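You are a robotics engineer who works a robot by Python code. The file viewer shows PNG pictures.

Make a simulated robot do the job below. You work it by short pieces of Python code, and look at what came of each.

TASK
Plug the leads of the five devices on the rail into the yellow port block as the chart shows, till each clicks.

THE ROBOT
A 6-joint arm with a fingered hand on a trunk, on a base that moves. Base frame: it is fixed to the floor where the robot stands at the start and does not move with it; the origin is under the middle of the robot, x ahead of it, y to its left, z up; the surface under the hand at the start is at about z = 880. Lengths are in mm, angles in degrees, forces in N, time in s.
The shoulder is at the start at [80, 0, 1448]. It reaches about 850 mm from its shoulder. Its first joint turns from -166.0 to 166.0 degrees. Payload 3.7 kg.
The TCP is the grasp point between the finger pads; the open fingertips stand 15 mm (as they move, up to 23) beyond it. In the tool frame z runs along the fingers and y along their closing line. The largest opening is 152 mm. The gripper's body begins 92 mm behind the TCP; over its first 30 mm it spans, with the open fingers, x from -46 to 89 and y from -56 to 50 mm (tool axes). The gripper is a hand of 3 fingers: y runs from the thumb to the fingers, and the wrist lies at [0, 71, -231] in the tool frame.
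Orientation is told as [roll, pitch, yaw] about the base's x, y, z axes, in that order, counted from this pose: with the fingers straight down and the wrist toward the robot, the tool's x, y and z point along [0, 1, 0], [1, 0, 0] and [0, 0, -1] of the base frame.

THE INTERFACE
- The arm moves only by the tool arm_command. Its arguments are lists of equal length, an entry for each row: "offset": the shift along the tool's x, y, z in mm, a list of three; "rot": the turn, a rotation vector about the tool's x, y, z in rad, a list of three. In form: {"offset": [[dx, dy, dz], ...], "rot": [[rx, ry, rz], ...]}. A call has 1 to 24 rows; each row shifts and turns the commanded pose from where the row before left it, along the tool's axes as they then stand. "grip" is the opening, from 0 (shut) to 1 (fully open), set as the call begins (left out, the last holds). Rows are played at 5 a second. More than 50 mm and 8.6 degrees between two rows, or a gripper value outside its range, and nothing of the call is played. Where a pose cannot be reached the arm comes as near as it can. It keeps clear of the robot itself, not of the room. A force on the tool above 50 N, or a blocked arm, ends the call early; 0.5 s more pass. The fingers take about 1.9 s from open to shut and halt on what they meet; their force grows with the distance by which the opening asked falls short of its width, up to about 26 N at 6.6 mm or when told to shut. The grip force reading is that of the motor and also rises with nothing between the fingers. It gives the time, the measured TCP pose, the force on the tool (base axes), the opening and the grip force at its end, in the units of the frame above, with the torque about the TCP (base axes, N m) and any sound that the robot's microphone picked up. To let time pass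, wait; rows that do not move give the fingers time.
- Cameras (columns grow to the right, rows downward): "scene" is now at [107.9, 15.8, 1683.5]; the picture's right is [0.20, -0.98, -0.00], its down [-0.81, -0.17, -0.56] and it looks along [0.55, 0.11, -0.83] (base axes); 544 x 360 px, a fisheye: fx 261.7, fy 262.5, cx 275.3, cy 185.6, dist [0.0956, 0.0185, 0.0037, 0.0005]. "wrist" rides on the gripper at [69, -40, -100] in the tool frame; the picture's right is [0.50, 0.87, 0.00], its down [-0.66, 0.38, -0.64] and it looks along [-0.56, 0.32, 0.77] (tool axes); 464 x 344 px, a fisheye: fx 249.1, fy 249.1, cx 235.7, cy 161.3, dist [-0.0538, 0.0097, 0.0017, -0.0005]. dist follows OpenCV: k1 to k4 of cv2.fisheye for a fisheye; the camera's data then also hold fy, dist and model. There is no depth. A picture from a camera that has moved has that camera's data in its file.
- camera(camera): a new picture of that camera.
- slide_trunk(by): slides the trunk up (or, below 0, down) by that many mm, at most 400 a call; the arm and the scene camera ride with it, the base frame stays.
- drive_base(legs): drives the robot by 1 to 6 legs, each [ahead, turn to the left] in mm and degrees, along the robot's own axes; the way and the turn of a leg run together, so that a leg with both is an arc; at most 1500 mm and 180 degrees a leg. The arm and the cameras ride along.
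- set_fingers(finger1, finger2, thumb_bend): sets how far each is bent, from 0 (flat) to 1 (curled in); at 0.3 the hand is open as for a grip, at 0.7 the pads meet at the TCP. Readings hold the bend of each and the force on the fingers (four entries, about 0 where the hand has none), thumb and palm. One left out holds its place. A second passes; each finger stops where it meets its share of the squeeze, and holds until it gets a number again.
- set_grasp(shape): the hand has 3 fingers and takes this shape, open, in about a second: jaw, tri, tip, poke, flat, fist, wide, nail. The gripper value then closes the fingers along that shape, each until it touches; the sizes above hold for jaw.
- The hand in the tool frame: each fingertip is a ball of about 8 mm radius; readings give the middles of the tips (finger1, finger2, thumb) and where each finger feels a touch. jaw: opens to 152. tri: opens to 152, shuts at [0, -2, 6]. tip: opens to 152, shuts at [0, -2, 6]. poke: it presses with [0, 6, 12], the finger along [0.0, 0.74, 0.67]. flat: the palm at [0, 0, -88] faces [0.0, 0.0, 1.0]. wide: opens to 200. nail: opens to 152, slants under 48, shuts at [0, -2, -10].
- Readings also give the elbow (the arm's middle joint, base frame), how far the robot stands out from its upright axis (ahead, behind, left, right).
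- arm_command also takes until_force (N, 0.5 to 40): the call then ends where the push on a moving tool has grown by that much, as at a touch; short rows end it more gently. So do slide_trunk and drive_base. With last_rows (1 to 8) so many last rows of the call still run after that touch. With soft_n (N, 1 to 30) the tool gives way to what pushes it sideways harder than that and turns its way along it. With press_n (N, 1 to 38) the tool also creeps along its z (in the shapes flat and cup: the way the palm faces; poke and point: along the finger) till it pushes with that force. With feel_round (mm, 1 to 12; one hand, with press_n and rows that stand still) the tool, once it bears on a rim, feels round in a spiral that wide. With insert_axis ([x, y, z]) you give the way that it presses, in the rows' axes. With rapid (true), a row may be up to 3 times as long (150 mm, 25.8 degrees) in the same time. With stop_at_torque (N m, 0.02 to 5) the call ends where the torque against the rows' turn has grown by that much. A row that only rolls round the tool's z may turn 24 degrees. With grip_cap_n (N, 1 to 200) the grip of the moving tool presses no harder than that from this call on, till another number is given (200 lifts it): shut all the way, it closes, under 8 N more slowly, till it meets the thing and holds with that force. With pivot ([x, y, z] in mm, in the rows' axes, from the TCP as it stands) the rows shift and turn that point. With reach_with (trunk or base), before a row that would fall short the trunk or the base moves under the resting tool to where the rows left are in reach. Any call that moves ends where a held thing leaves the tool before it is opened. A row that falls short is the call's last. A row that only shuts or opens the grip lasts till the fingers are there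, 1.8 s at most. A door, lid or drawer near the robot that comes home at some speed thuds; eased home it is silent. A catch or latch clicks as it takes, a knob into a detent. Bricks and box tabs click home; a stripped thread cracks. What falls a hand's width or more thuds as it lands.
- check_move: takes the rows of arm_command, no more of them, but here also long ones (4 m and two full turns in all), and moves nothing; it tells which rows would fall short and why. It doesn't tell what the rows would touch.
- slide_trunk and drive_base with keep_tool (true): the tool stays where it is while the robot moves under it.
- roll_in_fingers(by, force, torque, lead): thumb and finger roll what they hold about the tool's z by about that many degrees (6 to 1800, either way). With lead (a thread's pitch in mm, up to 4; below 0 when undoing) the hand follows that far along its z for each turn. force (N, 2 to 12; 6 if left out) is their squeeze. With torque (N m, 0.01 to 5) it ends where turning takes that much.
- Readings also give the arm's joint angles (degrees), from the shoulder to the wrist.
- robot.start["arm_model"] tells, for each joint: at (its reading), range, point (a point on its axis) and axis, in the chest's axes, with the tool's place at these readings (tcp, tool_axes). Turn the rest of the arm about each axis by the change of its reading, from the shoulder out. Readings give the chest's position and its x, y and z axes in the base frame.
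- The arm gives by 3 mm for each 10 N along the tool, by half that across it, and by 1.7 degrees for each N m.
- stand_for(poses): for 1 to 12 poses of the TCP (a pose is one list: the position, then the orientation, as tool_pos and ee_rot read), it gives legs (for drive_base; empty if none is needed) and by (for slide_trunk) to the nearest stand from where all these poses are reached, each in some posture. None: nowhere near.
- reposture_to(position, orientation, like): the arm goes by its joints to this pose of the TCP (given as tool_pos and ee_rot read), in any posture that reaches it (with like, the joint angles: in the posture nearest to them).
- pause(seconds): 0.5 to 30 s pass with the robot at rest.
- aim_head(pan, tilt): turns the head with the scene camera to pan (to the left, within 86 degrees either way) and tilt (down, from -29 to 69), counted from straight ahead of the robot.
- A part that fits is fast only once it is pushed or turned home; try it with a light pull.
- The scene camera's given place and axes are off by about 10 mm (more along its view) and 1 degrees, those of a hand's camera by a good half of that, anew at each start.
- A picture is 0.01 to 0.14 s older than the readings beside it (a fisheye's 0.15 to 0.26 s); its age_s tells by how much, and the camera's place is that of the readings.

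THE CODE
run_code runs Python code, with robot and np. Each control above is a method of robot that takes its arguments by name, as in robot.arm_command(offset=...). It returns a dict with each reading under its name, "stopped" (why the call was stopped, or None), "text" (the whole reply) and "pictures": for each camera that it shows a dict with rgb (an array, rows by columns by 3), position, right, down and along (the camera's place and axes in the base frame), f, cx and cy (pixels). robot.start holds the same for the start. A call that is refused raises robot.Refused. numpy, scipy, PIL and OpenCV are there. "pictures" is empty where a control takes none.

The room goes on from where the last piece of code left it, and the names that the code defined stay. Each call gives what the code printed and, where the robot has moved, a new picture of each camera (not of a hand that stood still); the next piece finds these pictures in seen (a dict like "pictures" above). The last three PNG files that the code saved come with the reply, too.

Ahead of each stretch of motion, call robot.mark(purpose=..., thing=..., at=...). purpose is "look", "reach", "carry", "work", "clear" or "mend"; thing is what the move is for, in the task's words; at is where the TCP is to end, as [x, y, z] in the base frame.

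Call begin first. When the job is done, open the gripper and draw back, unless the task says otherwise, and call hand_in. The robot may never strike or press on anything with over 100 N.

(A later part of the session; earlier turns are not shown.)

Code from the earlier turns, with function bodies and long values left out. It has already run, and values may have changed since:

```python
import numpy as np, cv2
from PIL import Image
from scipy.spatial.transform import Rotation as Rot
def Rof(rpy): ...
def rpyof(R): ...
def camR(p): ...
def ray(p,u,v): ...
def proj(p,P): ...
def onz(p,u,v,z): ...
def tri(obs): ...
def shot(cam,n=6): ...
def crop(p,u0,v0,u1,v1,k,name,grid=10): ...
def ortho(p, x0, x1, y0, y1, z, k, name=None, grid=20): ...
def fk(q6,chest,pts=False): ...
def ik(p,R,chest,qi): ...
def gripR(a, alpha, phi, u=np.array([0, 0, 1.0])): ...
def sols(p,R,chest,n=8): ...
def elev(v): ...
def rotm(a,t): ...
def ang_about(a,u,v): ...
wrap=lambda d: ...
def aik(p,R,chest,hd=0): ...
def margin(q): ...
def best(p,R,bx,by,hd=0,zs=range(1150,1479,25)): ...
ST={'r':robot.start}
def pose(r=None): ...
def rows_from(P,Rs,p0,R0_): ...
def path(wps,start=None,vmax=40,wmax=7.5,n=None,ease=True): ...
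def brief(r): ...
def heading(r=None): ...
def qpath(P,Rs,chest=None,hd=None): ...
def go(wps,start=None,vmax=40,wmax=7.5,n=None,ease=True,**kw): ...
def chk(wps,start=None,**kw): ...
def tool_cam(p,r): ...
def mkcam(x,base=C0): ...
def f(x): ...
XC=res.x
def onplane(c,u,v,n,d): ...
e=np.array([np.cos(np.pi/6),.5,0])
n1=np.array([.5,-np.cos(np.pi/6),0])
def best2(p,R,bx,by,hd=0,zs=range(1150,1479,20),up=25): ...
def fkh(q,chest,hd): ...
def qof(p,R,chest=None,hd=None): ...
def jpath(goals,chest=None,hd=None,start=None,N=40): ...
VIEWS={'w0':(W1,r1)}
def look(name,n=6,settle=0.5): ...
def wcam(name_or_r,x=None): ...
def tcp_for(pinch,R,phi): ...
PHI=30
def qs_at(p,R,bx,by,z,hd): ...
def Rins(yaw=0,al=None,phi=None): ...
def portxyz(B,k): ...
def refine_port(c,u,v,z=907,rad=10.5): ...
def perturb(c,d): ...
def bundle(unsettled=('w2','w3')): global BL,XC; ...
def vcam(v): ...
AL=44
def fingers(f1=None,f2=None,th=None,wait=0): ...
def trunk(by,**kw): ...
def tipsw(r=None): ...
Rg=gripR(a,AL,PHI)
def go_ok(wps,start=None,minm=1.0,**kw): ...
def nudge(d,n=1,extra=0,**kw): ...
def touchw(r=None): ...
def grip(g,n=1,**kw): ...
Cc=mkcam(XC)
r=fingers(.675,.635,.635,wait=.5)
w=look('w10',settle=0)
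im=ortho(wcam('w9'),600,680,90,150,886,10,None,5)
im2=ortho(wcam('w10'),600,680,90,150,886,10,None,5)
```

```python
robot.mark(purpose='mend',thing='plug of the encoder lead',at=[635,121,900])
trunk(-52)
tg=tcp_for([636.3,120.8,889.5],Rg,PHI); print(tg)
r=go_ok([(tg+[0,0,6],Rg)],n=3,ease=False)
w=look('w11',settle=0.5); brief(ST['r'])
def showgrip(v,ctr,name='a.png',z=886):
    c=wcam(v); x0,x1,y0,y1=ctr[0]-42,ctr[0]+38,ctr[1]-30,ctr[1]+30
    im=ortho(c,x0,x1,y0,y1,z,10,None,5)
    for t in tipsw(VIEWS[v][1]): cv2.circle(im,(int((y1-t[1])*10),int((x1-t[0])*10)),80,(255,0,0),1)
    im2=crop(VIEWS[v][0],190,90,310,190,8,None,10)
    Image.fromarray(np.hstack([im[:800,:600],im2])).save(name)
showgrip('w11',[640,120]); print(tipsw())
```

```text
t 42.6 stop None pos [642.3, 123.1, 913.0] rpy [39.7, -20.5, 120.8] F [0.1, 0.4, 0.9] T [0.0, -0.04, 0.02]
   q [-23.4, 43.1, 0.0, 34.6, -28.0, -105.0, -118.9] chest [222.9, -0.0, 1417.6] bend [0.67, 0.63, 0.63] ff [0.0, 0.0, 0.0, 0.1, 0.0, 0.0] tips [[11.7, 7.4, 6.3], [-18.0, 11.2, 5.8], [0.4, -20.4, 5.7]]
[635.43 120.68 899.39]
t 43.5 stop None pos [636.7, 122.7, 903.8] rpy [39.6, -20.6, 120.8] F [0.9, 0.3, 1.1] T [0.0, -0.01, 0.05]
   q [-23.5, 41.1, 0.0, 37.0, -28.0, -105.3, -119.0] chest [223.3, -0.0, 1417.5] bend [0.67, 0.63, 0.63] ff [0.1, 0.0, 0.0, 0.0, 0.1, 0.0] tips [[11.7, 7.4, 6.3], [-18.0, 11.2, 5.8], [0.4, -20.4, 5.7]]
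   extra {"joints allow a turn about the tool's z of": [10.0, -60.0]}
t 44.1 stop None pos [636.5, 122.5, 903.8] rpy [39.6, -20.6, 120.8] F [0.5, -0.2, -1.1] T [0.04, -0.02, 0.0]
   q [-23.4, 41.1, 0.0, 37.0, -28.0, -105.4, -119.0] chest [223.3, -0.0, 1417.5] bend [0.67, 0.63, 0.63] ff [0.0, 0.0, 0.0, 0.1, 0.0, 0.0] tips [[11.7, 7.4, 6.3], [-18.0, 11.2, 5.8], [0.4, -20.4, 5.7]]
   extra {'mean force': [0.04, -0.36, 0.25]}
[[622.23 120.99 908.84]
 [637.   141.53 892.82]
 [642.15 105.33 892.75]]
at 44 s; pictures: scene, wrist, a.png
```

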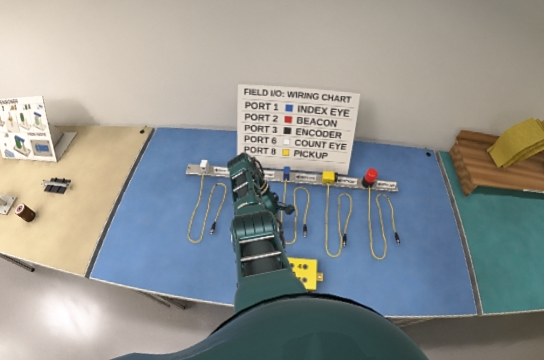

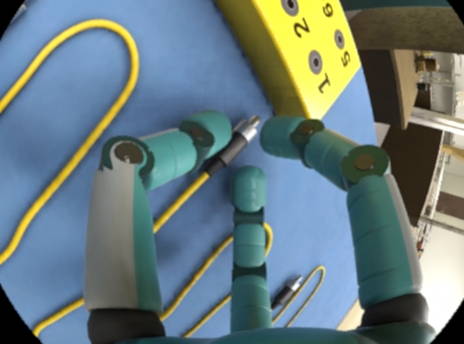

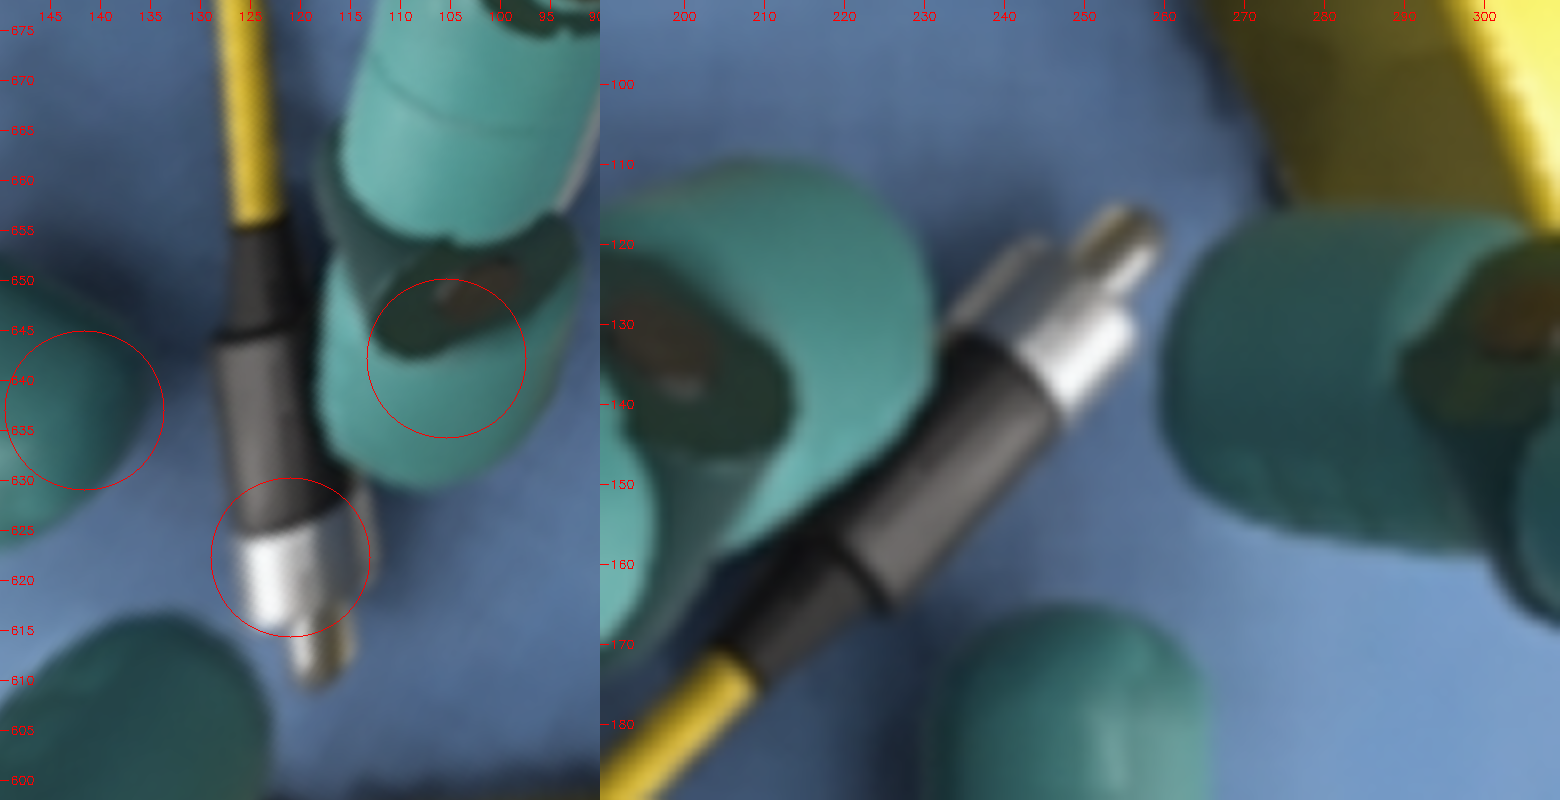

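```python
fingers(None,.652,.652)
r=nudge([-.3,-1.3,-5.5],n=3,extra=2); print(tipsw(),touchw())
w=look('w12',settle=0); showgrip('w12',[640,120])
```

```text
t 44.9 stop None pos [636.5, 122.5, 903.9] rpy [39.6, -20.6, 120.8] F [-0.2, 0.0, -0.5] T [-0.02, -0.01, -0.02]
   q [-23.4, 41.1, 0.0, 37.0, -28.0, -105.3, -119.0] chest [223.2, 0.1, 1417.5] bend [0.67, 0.65, 0.65] ff [0.0, 0.1, 0.0, 0.1, 0.0, 0.1] tips [[11.7, 7.4, 6.3], [-15.5, 8.4, 6.5], [0.9, -17.6, 5.3]]
   extra {'mean force': [0.29, 0.08, -0.21]}
t 46.3 stop None pos [636.9, 121.3, 901.1] rpy [39.7, -20.5, 120.7] F [-0.8, -0.1, 3.8] T [-0.02, 0.02, 0.03]
   q [-23.4, 42.0, 0.0, 34.1, -27.9, -103.7, -118.1] chest [222.6, -0.2, 1417.6] bend [0.67, 0.65, 0.64] ff [0.0, 0.1, 0.0, 0.0, 4.2, 0.0] tips [[11.7, 7.4, 6.3], [-15.5, 8.4, 6.5], [0.9, -17.6, 5.3]]
   extra {'mean force': [-0.05, -1.19, 3.05], 'touch': [None, None, [-5.0, -18.8, 15.3]], "joints allow a turn about the tool's z of": [0.0, -60.0]}
[[622.63 119.82 906.15]
 [636.9  136.52 890.08]
 [641.18 106.1  891.66]] [None, None, array([638.1, 107.6, 880.5])]
at 46 s; pictures: scene, wrist, a.png
```

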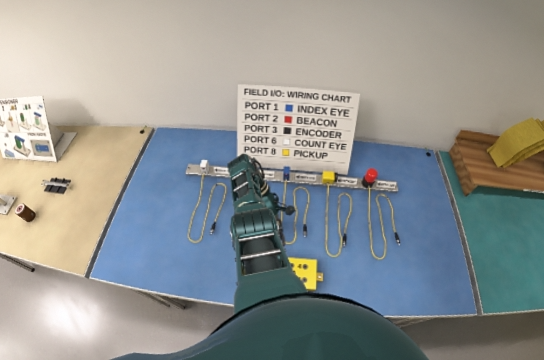

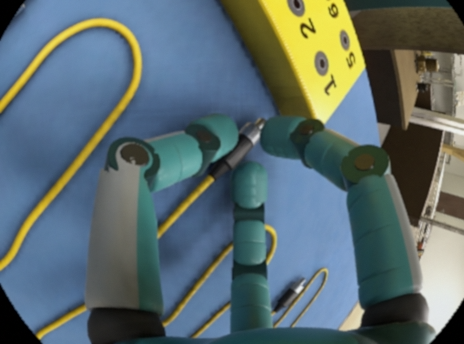

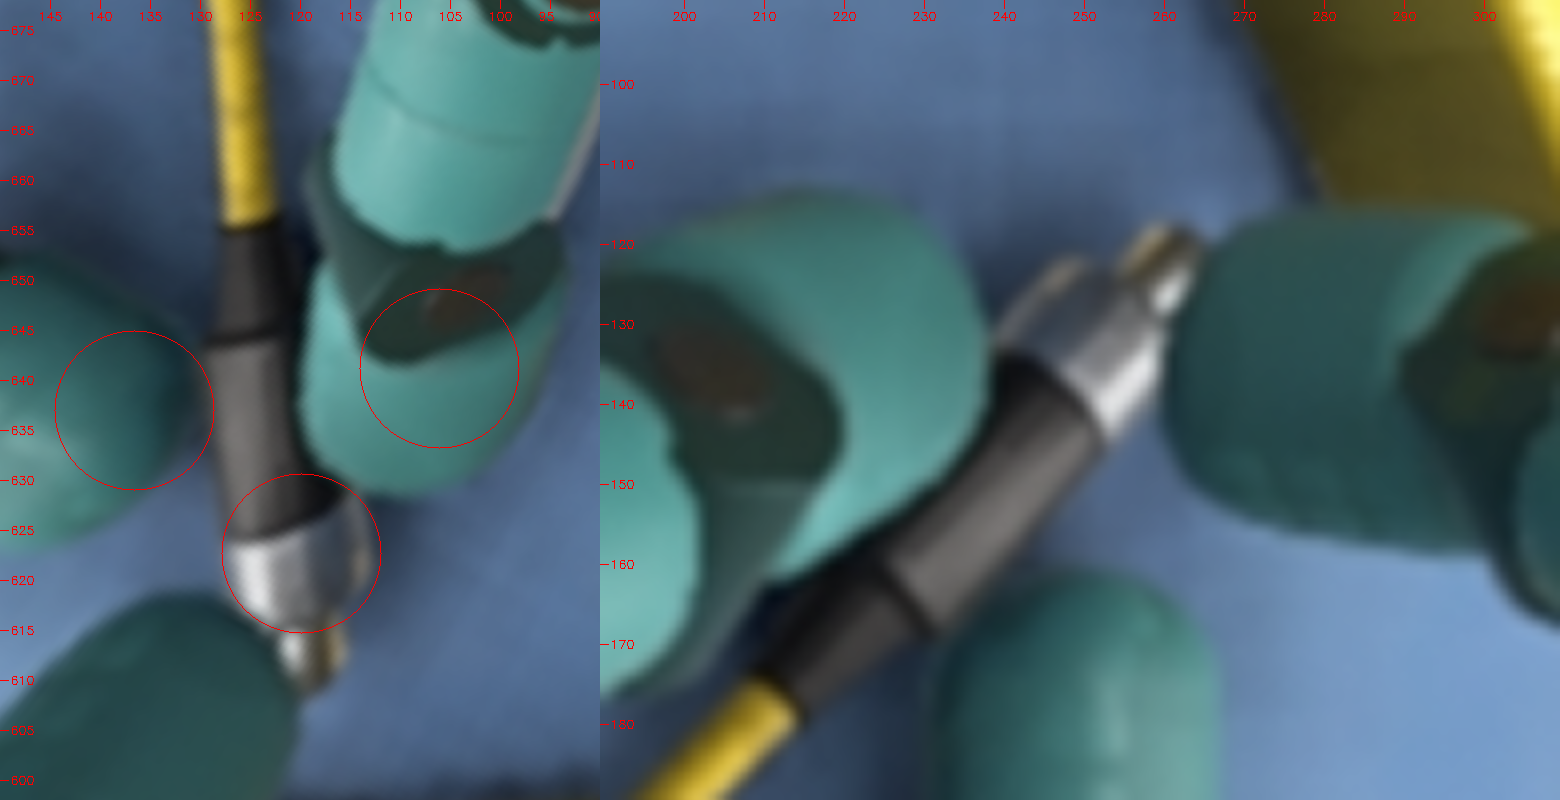

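```python
r=fingers(None,.668,.668); print(tipsw(),touchw())
r=nudge([0,0,-3],n=2,extra=2); print(tipsw(),touchw())
w=look('w12',settle=0); showgrip('w12',[640,120])
```

```text
t 47.6 stop None pos [637.0, 121.8, 899.5] rpy [39.7, -20.6, 120.8] F [-1.1, 1.6, 2.5] T [-0.01, -0.01, -0.05]
   q [-23.4, 42.0, 0.0, 33.9, -27.7, -103.4, -118.0] chest [222.7, 0.3, 1417.6] bend [0.67, 0.66, 0.62] ff [0.0, 0.0, 0.0, 0.0, 2.9, 0.1] tips [[11.7, 7.4, 6.3], [-12.8, 7.4, 7.2], [0.2, -18.6, 4.6]]
   extra {'mean force': [0.34, -0.86, 3.58], 'touch': [None, None, [-5.5, -19.9, 12.7]]}
[[622.74 120.29 904.56]
 [635.49 134.58 889.26]
 [642.64 106.29 889.76]] [None, None, array([640.8, 107.8, 880.1])]
t 48.9 stop None pos [638.9, 119.7, 899.7] rpy [39.7, -20.3, 120.9] F [2.7, -3.9, 10.7] T [-0.2, -0.04, 0.04]
   q [-23.4, 42.9, 0.0, 32.1, -28.1, -102.6, -117.6] chest [221.9, -1.6, 1417.4] bend [0.67, 0.66, 0.68] ff [0.1, 0.8, 0.0, 0.0, 10.2, 0.0] tips [[11.7, 7.4, 6.3], [-14.4, 7.8, 7.0], [-0.2, -14.2, 7.0]]
   extra {'mean force': [3.29, -4.0, 10.28], 'touch': [None, [-13.1, 2.2, 10.8], [-4.9, -15.9, 16.1]], "joints allow a turn about the tool's z of": [0.0, -60.0]}
[[624.63 118.18 904.73]
 [638.21 133.71 888.73]
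 [641.05 107.7  889.6 ]] [None, array([637.6, 128.1, 884.8]), array([638.2, 108.2, 879.6])]
at 49 s; pictures: scene, wrist, a.png
```

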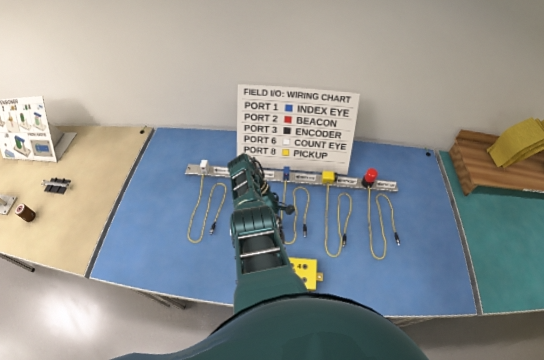

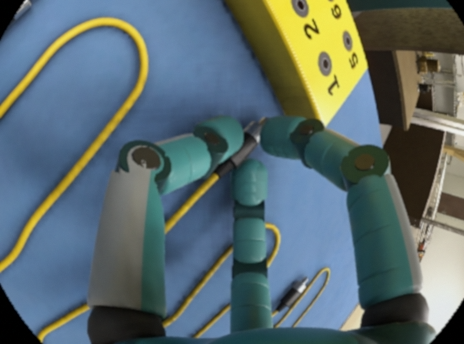

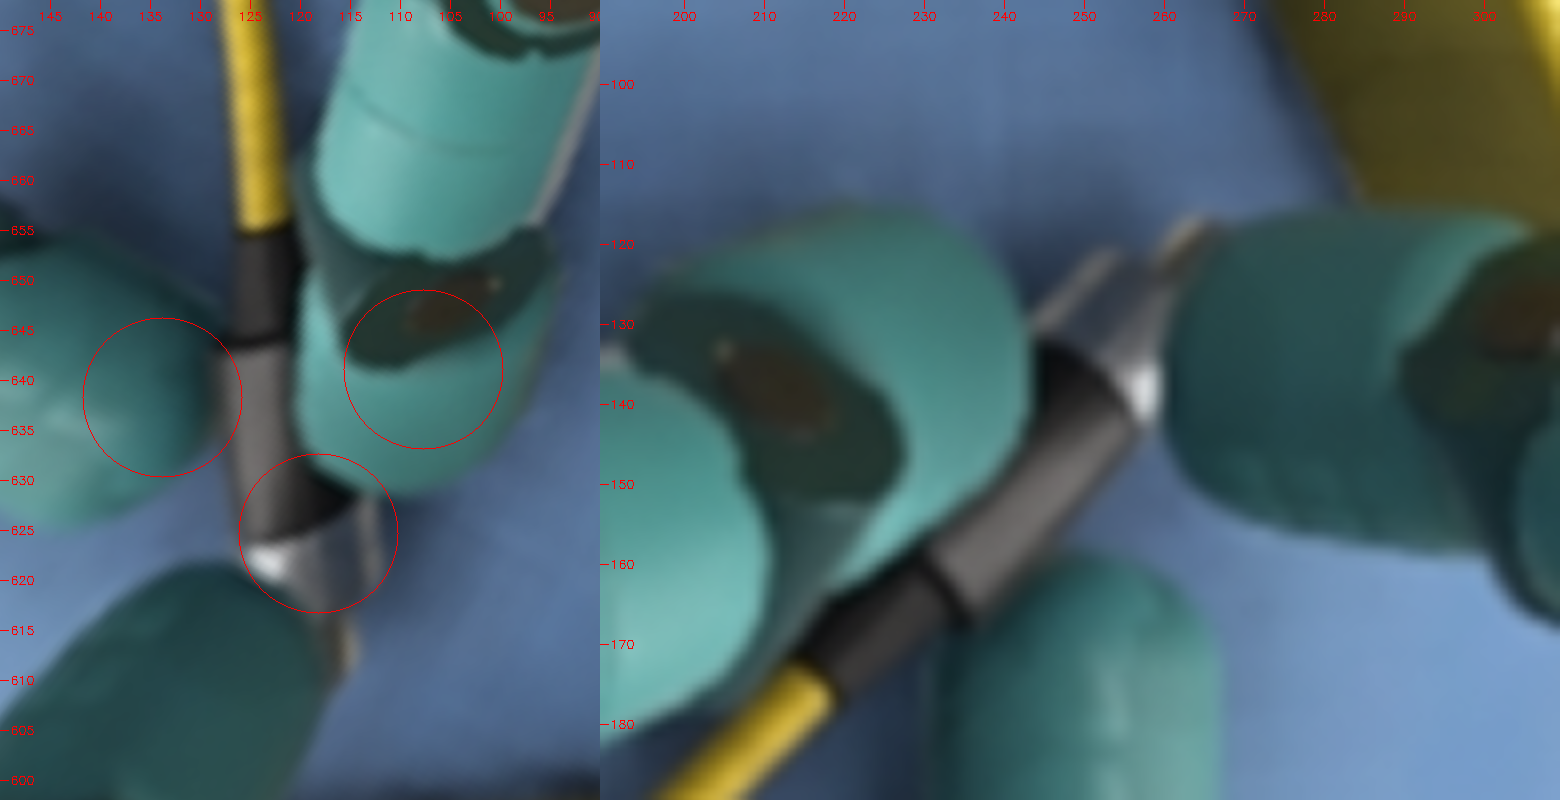

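```python
r=fingers(None,.695,.675,wait=.5); print(tipsw(),touchw())
w=look('w12',settle=0); showgrip('w12',[640,120])
```

```text
t 50.8 stop None pos [637.0, 122.3, 898.5] rpy [39.7, -20.5, 120.8] F [-0.2, 0.5, 6.9] T [-0.02, 0.03, -0.01]
   q [-23.4, 42.8, 0.0, 32.1, -27.7, -102.6, -117.5] chest [221.8, -0.4, 1417.8] bend [0.67, 0.68, 0.66] ff [0.0, 6.0, 0.0, 0.1, 9.5, 0.0] tips [[11.7, 7.4, 6.3], [-9.4, 4.4, 7.9], [-0.4, -14.6, 5.2]]
   extra {'mean force': [1.78, -2.01, 8.4], 'touch': [None, [-7.2, -0.5, 7.8], [-4.7, -13.0, 10.4]]}
[[622.73 120.79 903.55]
 [634.6  130.59 888.72]
 [640.65 110.29 889.4 ]] [None, array([635.8, 125.4, 888.4]), array([638.7, 113.6, 883.6])]
at 51 s; pictures: scene, wrist, a.png
```

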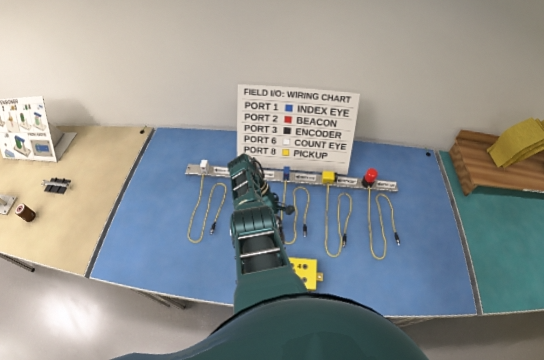

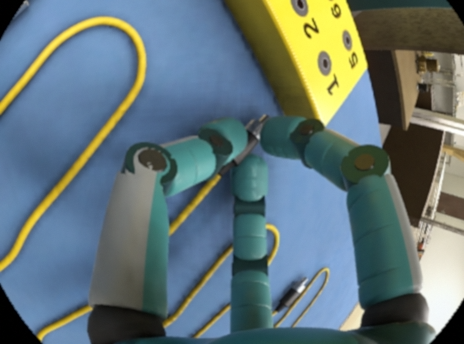

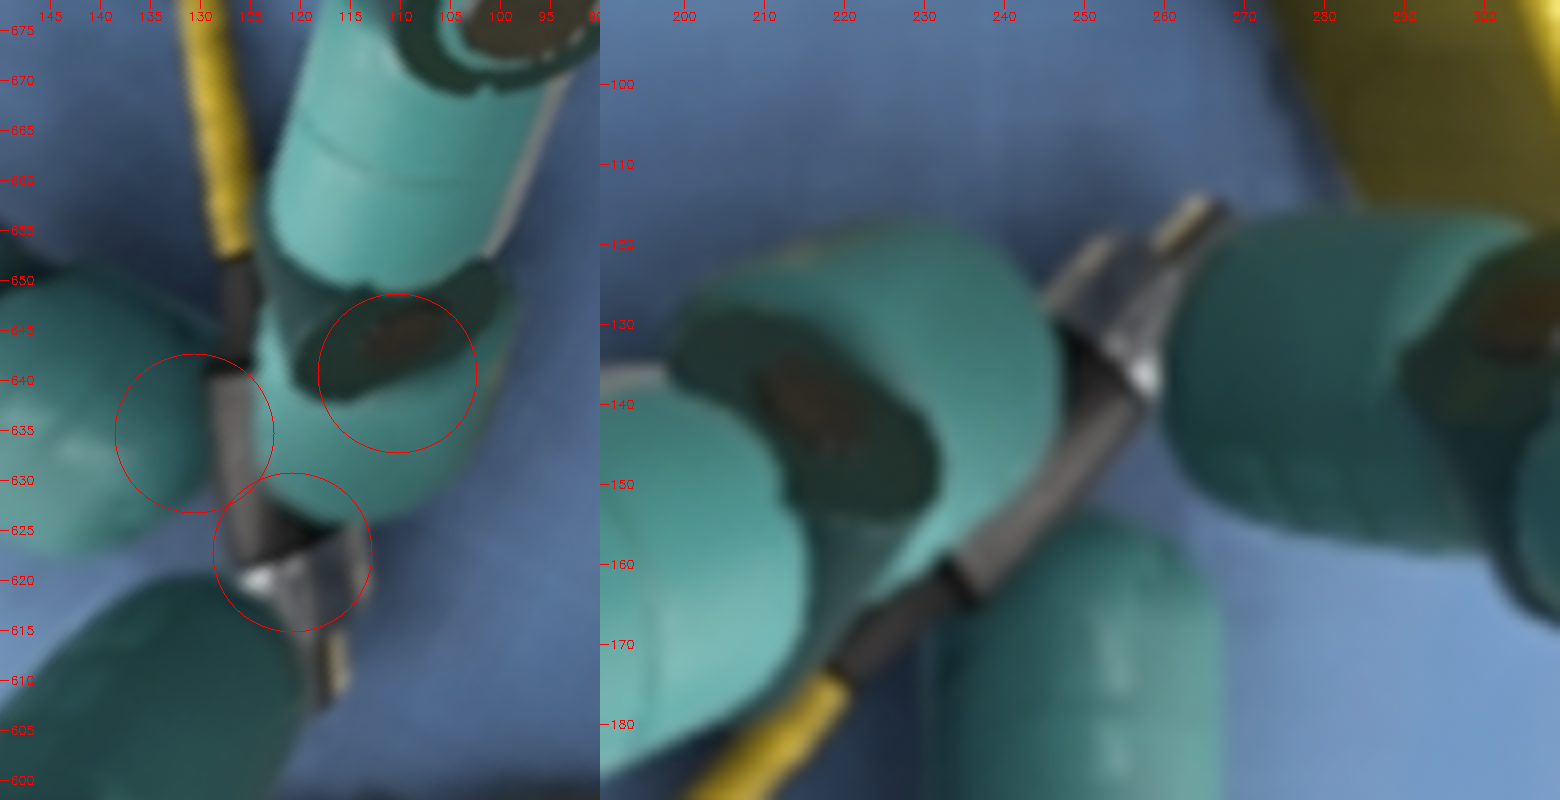

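```python
robot.mark(purpose='carry',thing='plug of the encoder lead',at=[577,19,936])
r=nudge([0,0,15],n=6,extra=3); print(tipsw(),touchw())
w=look('w13',settle=1.0); brief(ST['r']); showgrip('w13',[640,120],z=898)
```

```text
t 52.2 stop stopped in row 5: the held thing left the tool; the commanded pose is now the measured one pos [636.3, 120.5, 904.8] rpy [39.8, -20.6, 120.8] F [0.6, 0.7, 0.1] T [0.03, 0.01, -0.02]
   q [-23.4, 41.2, 0.0, 36.6, -28.0, -105.1, -119.0] chest [222.3, 0.4, 1417.5] bend [0.67, 0.69, 0.65] ff [0.1, 0.0, 0.1, 0.0, 0.2, 0.0] tips [[11.7, 7.4, 6.3], [-9.4, 4.4, 7.9], [0.0, -16.4, 6.5]]
   extra {"joints allow a turn about the tool's z of": [10.0, -60.0], 'stopped in row 5': 'the held thing left the tool; the commanded pose is now the measured one'}
[[622.05 118.98 909.88]
 [633.87 128.8  895.03]
 [639.69 106.69 894.36]] []
t 53.2 stop None pos [636.3, 120.7, 904.7] rpy [39.6, -20.6, 120.8] F [-0.5, 0.5, 0.1] T [0.02, -0.01, 0.01]
   q [-23.4, 41.2, 0.0, 36.6, -28.0, -105.1, -119.0] chest [222.1, 0.4, 1417.5] bend [0.67, 0.69, 0.65] ff [0.0, 0.1, 0.0, 0.0, 0.1, 0.1] tips [[11.7, 7.4, 6.3], [-9.6, 4.8, 6.3], [0.0, -16.4, 6.5]]
   extra {'mean force': [-0.05, -0.13, -0.26]}
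at 53 s; pictures: scene, wrist, a.png
```

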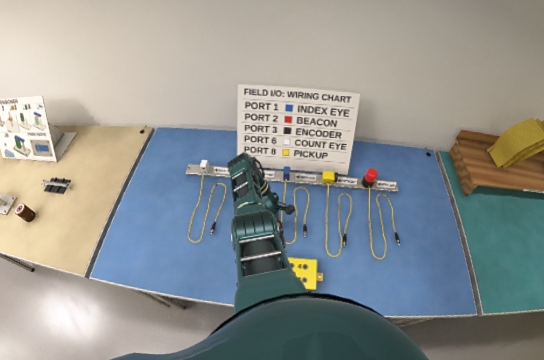

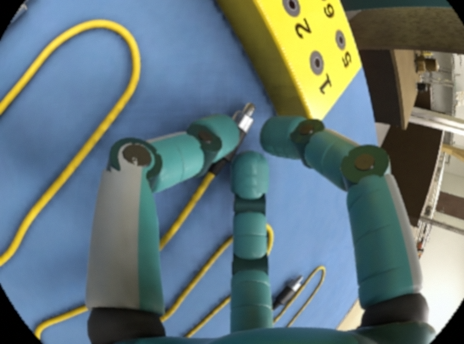

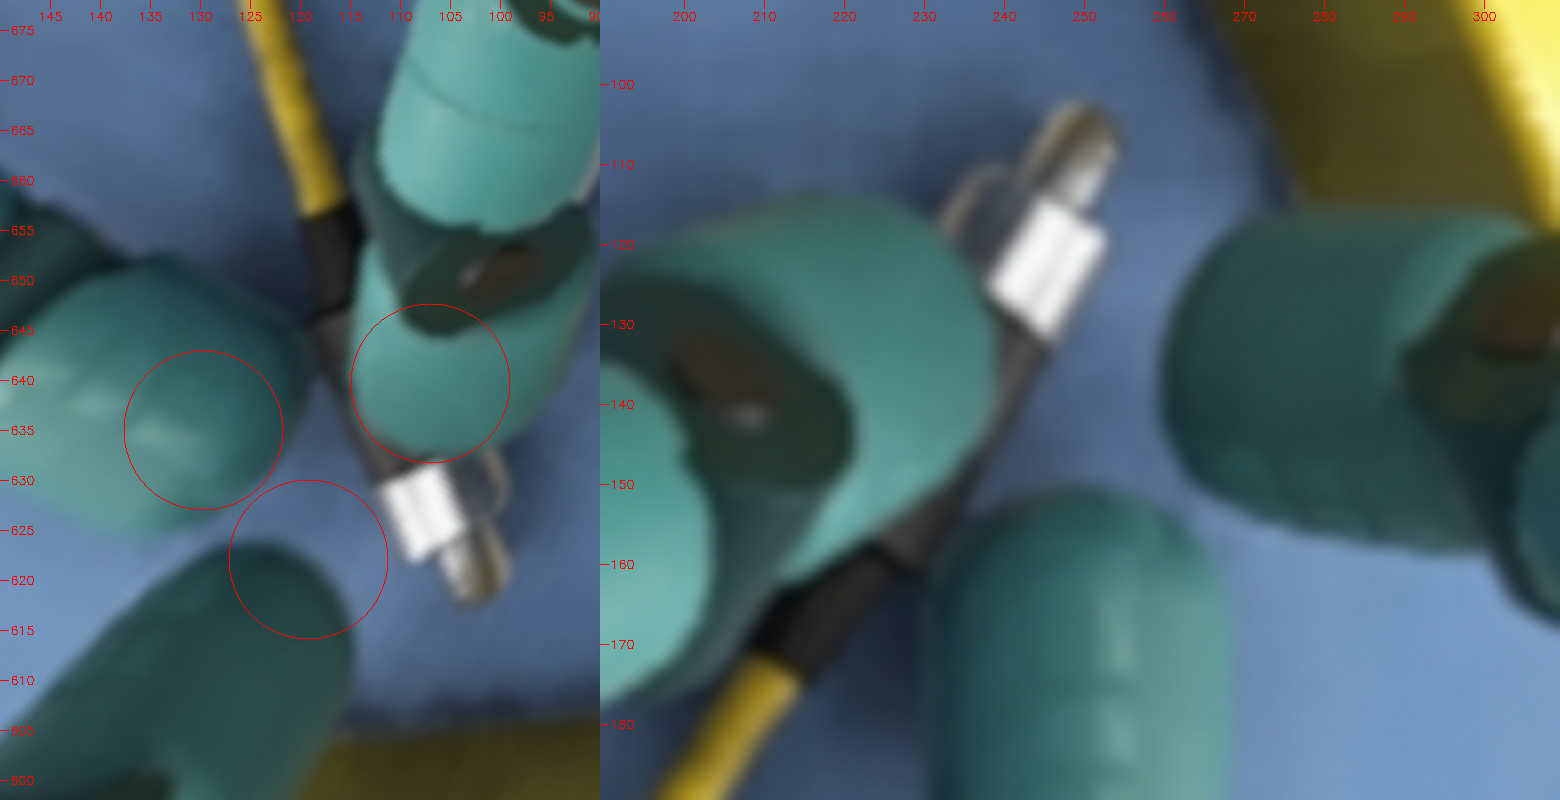

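```python
showgrip('w13',[640,120],z=885.7)
c=wcam('w13'); print(onz(c,211,173,885.7),onz(c,250.7,103,885.7),onz(c,243.3,114.5,885.7))
```

```text
[653.11 124.75 885.7 ] [609.79 105.83 885.7 ] [617.99 108.89 885.7 ]
at 53 s; pictures: a.png
```

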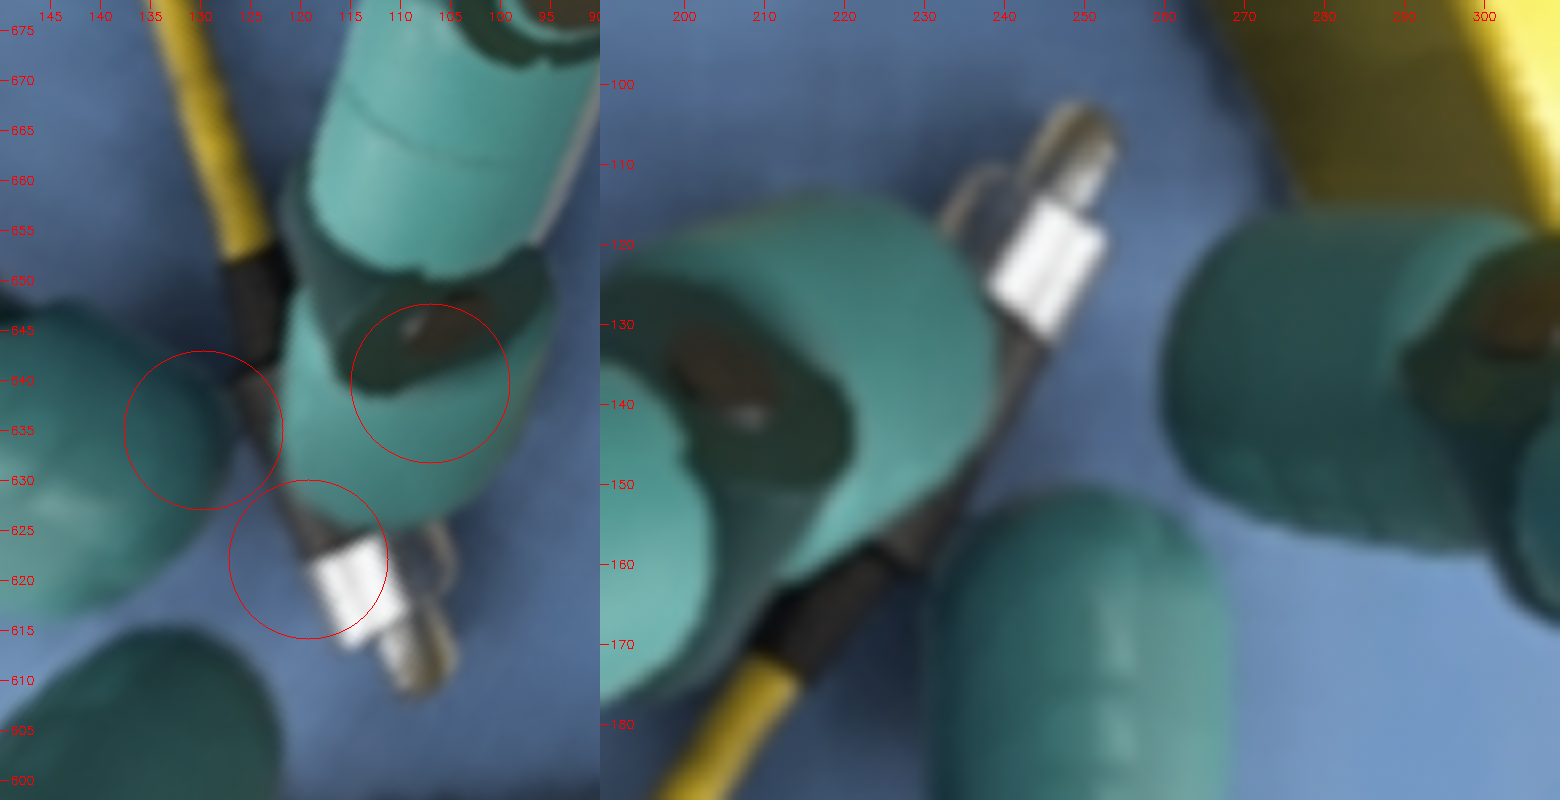

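```python
robot.mark(purpose='mend',thing='plug of the encoder lead',at=[636,117,899])
fingers(None,.655,.655)
a=np.array([609.8-653.1,105.8-124.75,0]);a/=np.linalg.norm(a)
Rg=Rot.from_rotvec(a*np.radians(0)).as_matrix()@gripR(a,AL,PHI)
# roll 3 degrees so that the longer thumb tip stands higher
for sgn in (1,-1):
    Rt=Rot.from_rotvec(a*np.radians(3*sgn)).as_matrix()@Rg
    if (Rt@[0,-12,6])[2]>(Rt@[-10.4,6,6])[2]: ROLL=3*sgn
print(ROLL)
def Rgrip(a): return Rot.from_rotvec(np.array(a)/np.linalg.norm(a)*np.radians(ROLL)).as_matrix()@gripR(a,AL,PHI)
PIN=np.array([-6.2*.866,-6.2*.5,6.5])
Rg=Rgrip(a); tg=np.array([636.6,117.6,889.5])-Rg@PIN; print(tg,qof(tg,Rg))
r=go_ok([(tg+[0,0,6],Rg)],n=5)
w=look('w14',settle=0.5); brief(ST['r']); showgrip('w14',[640,120],z=885.7); print(tipsw())
```

```text
t 54.1 stop None pos [636.3, 120.7, 904.7] rpy [39.6, -20.6, 120.8] F [0.0, 0.2, -0.3] T [-0.05, 0.02, 0.02]
   q [-23.4, 41.2, 0.0, 36.6, -28.0, -105.1, -119.0] chest [222.1, 0.4, 1417.5] bend [0.67, 0.65, 0.65] ff [0.0, 0.0, 0.0, 0.0, 0.1, 0.0] tips [[11.7, 7.4, 6.3], [-15.0, 9.5, 6.2], [0.3, -18.1, 5.7]]
   extra {'mean force': [0.01, 0.07, 0.16]}
3
[636.46 118.05 898.47] [ -28.74   38.84   39.25  -35.27 -101.12 -127.55]
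t 55.6 stop None pos [635.6, 118.1, 903.6] rpy [41.2, -17.7, 135.7] F [0.3, 0.5, 0.2] T [0.02, -0.01, 0.02]
   q [-28.7, 38.6, 0.0, 40.5, -35.3, -102.1, -128.3] chest [222.1, 0.4, 1417.5] bend [0.67, 0.65, 0.65] ff [0.1, 0.0, 0.1, 0.0, 0.1, 0.0] tips [[11.7, 7.4, 6.3], [-15.0, 9.5, 6.2], [0.3, -18.1, 5.7]]
   extra {"joints allow a turn about the tool's z of": [10.0, -40.0]}
t 56.1 stop None pos [635.7, 118.3, 903.7] rpy [41.2, -17.7, 135.7] F [-0.7, -0.4, 0.2] T [0.0, -0.01, 0.03]
   q [-28.7, 38.6, 0.0, 40.5, -35.3, -102.1, -128.2] chest [222.1, 0.5, 1417.5] bend [0.67, 0.65, 0.65] ff [0.1, 0.0, 0.0, 0.1, 0.0, 0.0] tips [[11.7, 7.4, 6.3], [-15.0, 9.5, 6.2], [0.3, -18.1, 5.7]]
   extra {'mean force': [0.19, 0.28, -0.02]}
[[622.25 113.32 908.78]
 [631.09 132.86 892.73]
 [644.37 104.28 894.3 ]]
at 56 s; pictures: scene, wrist, a.png
```

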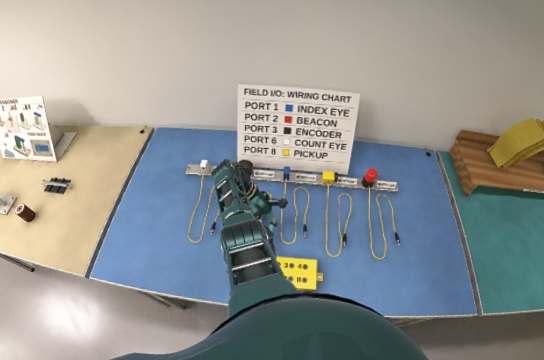

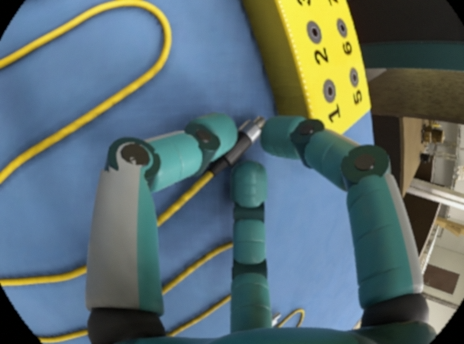

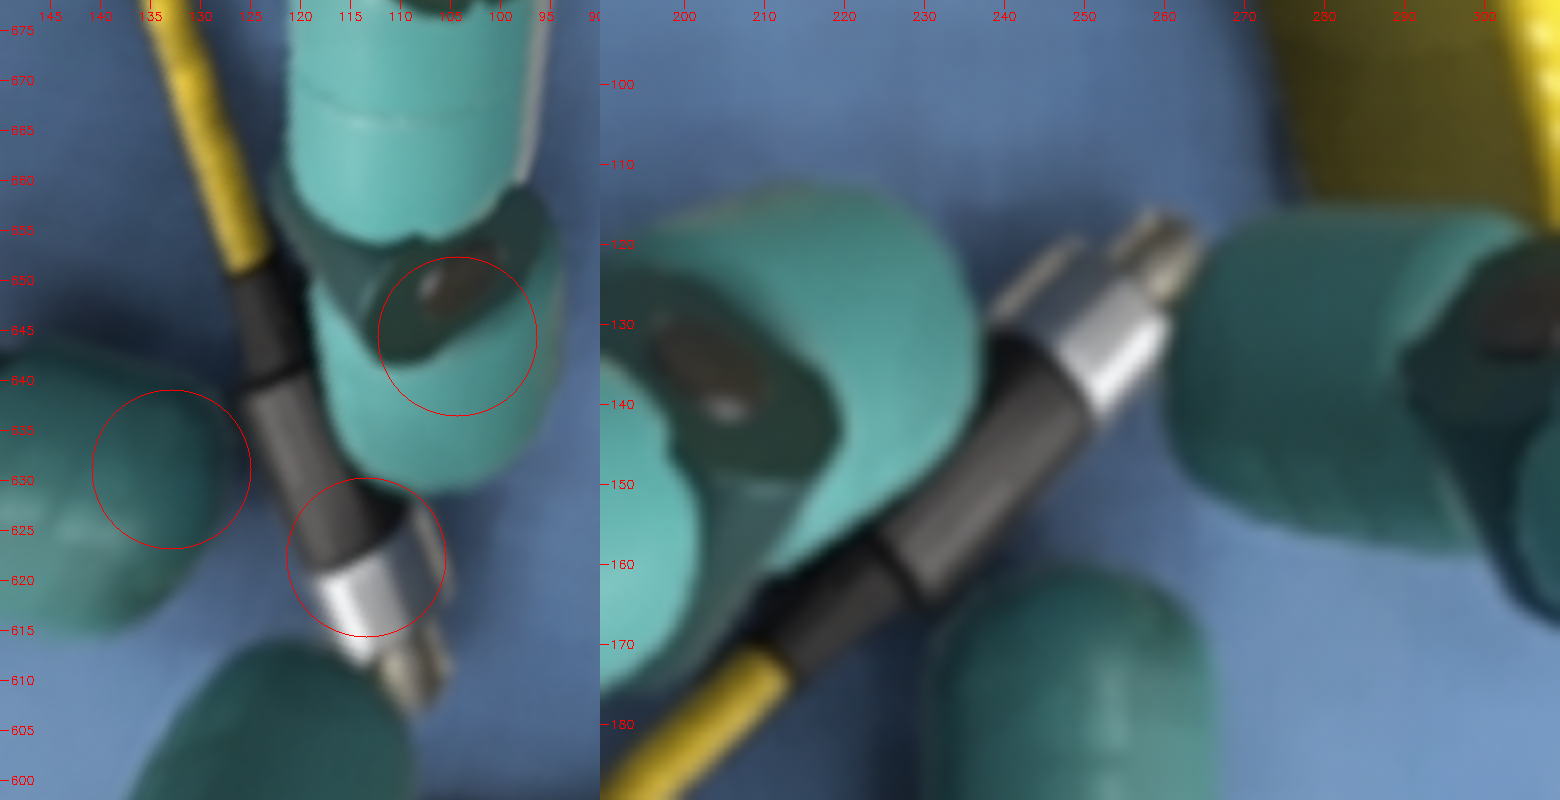

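```python
fingers(None,.668,.668,wait=.5); print(tipsw())
r=nudge([-.6,-.4,-7],n=4,extra=2); print(tipsw(),touchw())
w=look('w15',settle=0); showgrip('w15',[640,120],z=885.7)
```

```text
t 57.4 stop None pos [635.7, 118.3, 903.7] rpy [41.2, -17.7, 135.6] F [-0.3, -0.5, 0.3] T [0.0, -0.04, -0.01]
   q [-28.7, 38.6, 0.0, 40.5, -35.3, -102.1, -128.2] chest [222.1, 0.5, 1417.5] bend [0.67, 0.66, 0.66] ff [0.0, 0.1, 0.0, 0.0, 0.0, 0.0] tips [[11.7, 7.4, 6.3], [-13.3, 8.3, 6.2], [-0.3, -15.8, 6.2]]
   extra {'mean force': [-0.38, 0.12, 0.34]}
[[622.24 113.35 908.78]
 [631.28 130.92 893.43]
 [642.7  106.05 894.26]]
t 58.9 stop None pos [636.9, 117.9, 899.7] rpy [41.2, -17.6, 135.7] F [0.9, -0.8, 5.7] T [-0.03, -0.03, 0.03]
   q [-28.8, 39.3, 0.0, 38.2, -35.2, -100.9, -127.2] chest [221.4, -0.0, 1419.2] bend [0.67, 0.66, 0.67] ff [0.1, 2.4, 0.1, 0.0, 3.3, 0.0] tips [[11.7, 7.4, 6.3], [-14.1, 8.5, 5.0], [-1.0, -14.9, 4.8]]
   extra {'mean force': [0.56, -0.9, 5.0], 'touch': [None, [-22.6, 6.4, 11.0], [-5.1, -16.1, 15.4]], "joints allow a turn about the tool's z of": [10.0, -40.0]}
[[623.45 112.93 904.77]
 [633.39 131.55 889.83]
 [644.46 107.16 891.12]] [None, array([634.3, 134. , 879.6]), array([640.2, 105.8, 880.6])]
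at 59 s; pictures: scene, wrist, a.png
```

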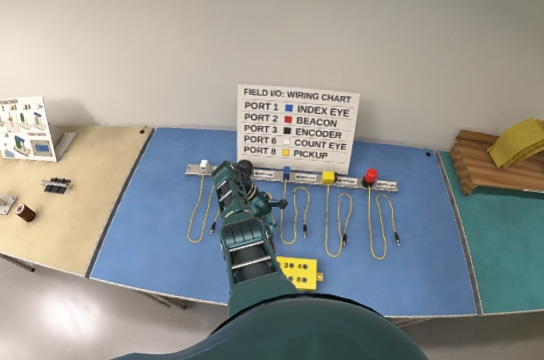

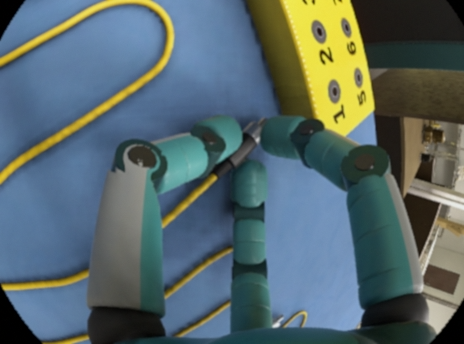

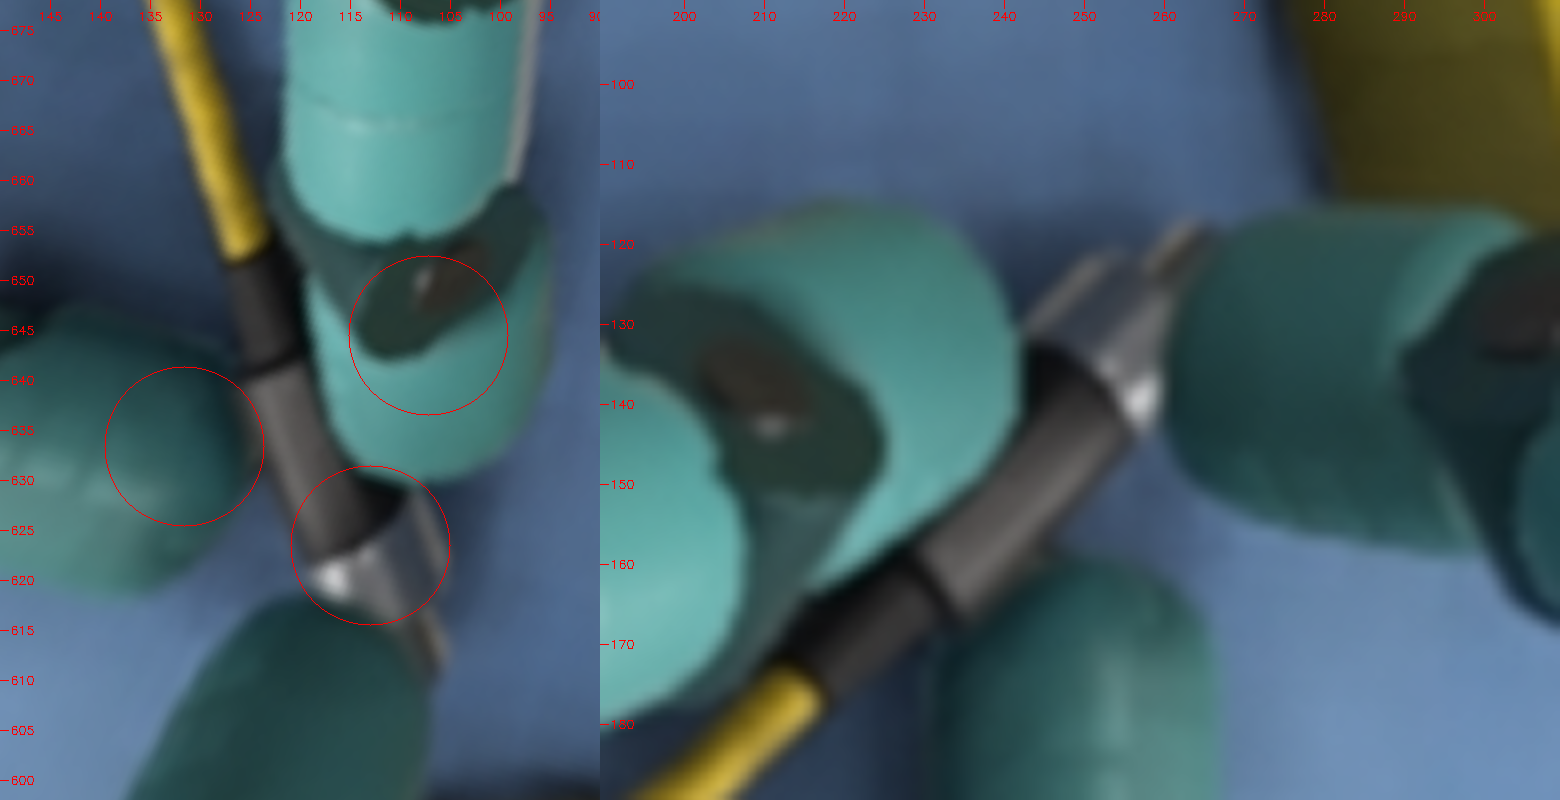

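```python
r=fingers(None,.71,.71,wait=.6); print(tipsw(),touchw())
w=look('w15',settle=0); showgrip('w15',[640,120],z=885.7)
```

```text
t 60.6 stop None pos [638.4, 117.7, 902.3] rpy [41.1, -17.6, 135.7] F [2.1, -1.6, 9.9] T [0.0, 0.02, -0.04]
   q [-28.7, 39.5, 0.0, 38.3, -35.2, -101.0, -127.3] chest [221.1, -0.3, 1419.2] bend [0.67, 0.65, 0.7] ff [0.1, 23.8, 0.1, 0.1, 16.6, 0.1] tips [[11.7, 7.4, 6.3], [-14.1, 7.9, 8.4], [0.4, -4.5, 5.2]]
   extra {'mean force': [2.29, -1.81, 10.0], 'touch': [None, [-13.0, 4.6, 11.3], [-4.7, -3.7, 12.9]]}
[[624.94 112.73 907.34]
 [633.2  129.91 889.82]
 [638.08 112.81 897.45]] [None, array([633.2, 126.1, 887.4]), array([634.7, 114.4, 889. ])]
at 61 s; pictures: scene, wrist, a.png
```

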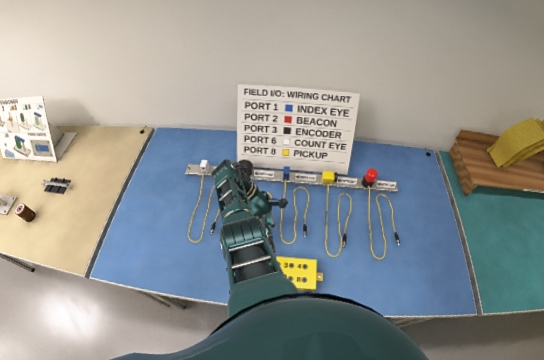

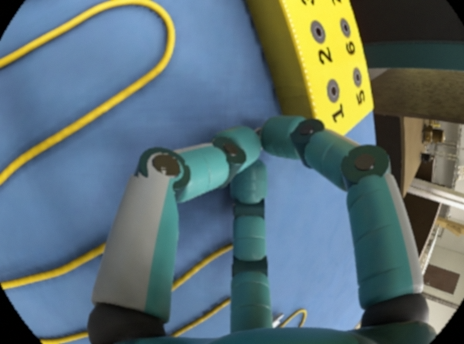

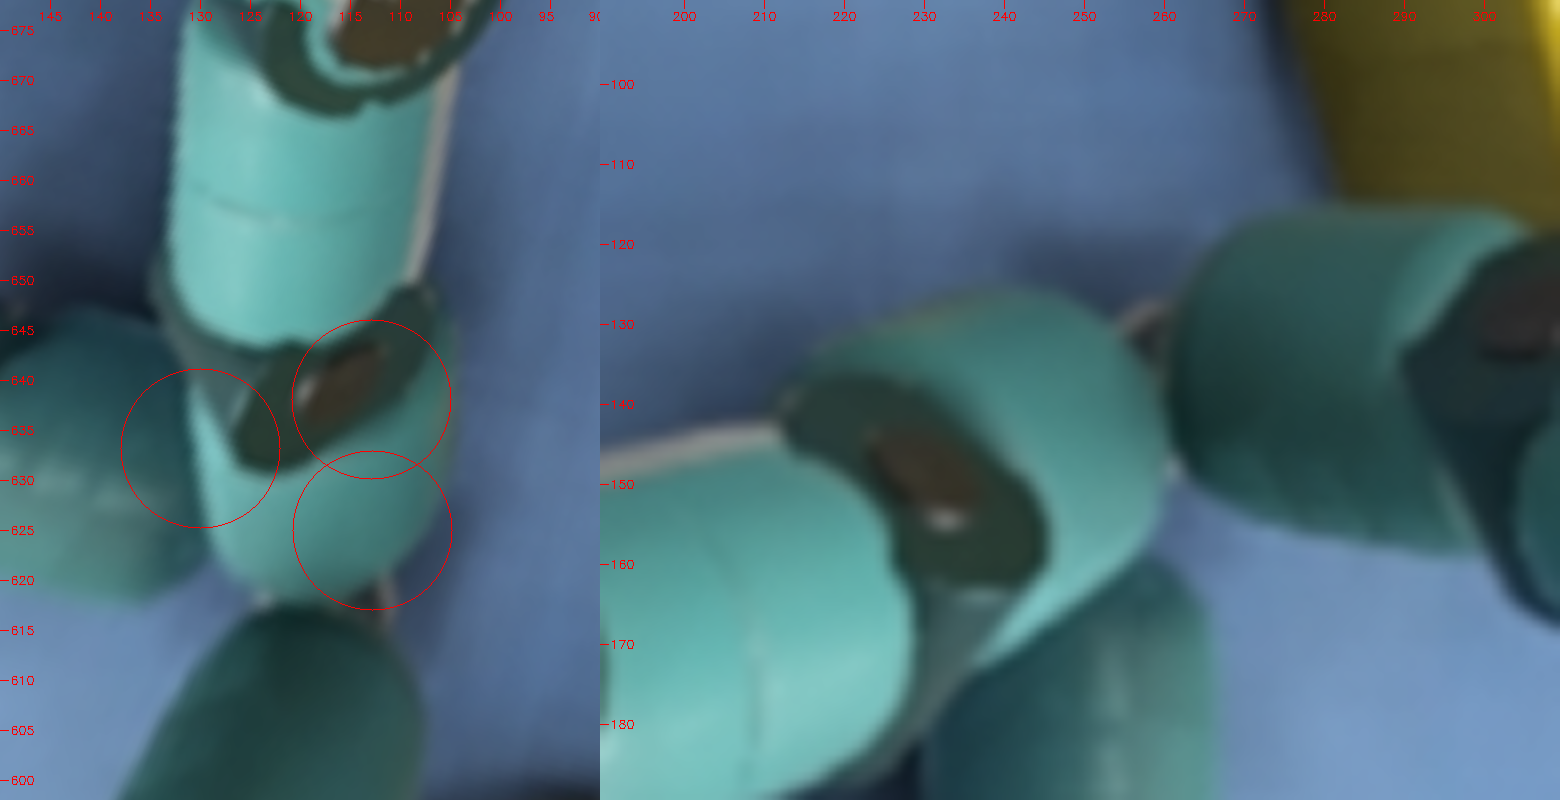

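```python
robot.mark(purpose='mend',thing='plug of the encoder lead',at=[636,117,899])
r=fingers(None,.62,.62,wait=.5)
r=trunk(55)
r=robot.set_grasp(shape='jaw'); ST['r']=r; brief(r)
w=look('w16',settle=0); 
ortho(wcam('w16'),600,680,90,150,885.7,13,'a.png',5)
```

```text
t 62.4 stop None pos [637.4, 118.9, 900.7] rpy [41.1, -17.7, 135.7] F [0.3, -2.0, 8.0] T [0.07, 0.04, 0.01]
   q [-28.7, 39.3, 0.0, 38.4, -35.1, -101.0, -127.4] chest [221.0, -0.1, 1419.2] bend [0.67, 0.65, 0.64] ff [0.1, 8.3, 0.0, 0.0, 0.0, 0.0] tips [[11.7, 7.4, 6.3], [-15.0, 8.6, 5.7], [0.2, -18.9, 5.1]]
   extra {'mean force': [0.33, -1.23, 7.71], 'touch': [None, [-18.6, 4.9, 13.9], None]}
t 63.7 stop None pos [635.6, 119.2, 950.9] rpy [41.1, -17.6, 135.7] F [-0.2, -0.1, 0.9] T [0.0, 0.01, -0.02]
   q [-28.8, 39.0, 0.0, 38.7, -35.1, -100.9, -127.2] chest [222.6, 0.1, 1472.6] bend [0.67, 0.62, 0.62] ff [0.0, 0.1, 0.0, 0.1, 0.0, 0.0] tips [[11.7, 7.4, 6.3], [-19.8, 11.5, 6.3], [-0.5, -23.2, 6.0]]
t 64.6 stop None pos [636.2, 118.2, 952.3] rpy [41.1, -17.5, 135.7] F [-0.3, 0.8, 0.0] T [0.05, -0.02, -0.03]
   q [-28.8, 38.8, 0.0, 39.0, -35.1, -101.0, -127.3] chest [222.1, -0.4, 1472.5] bend [0.31, 0.31, 0.33] ff [0.0, 0.1, 0.1, 0.0, 0.0, 0.1] tips [[71.1, 40.5, 7.0], [-70.7, 41.1, 7.5], [0.6, -83.2, 6.0]]
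at 65 s; pictures: scene, wrist, a.png
```

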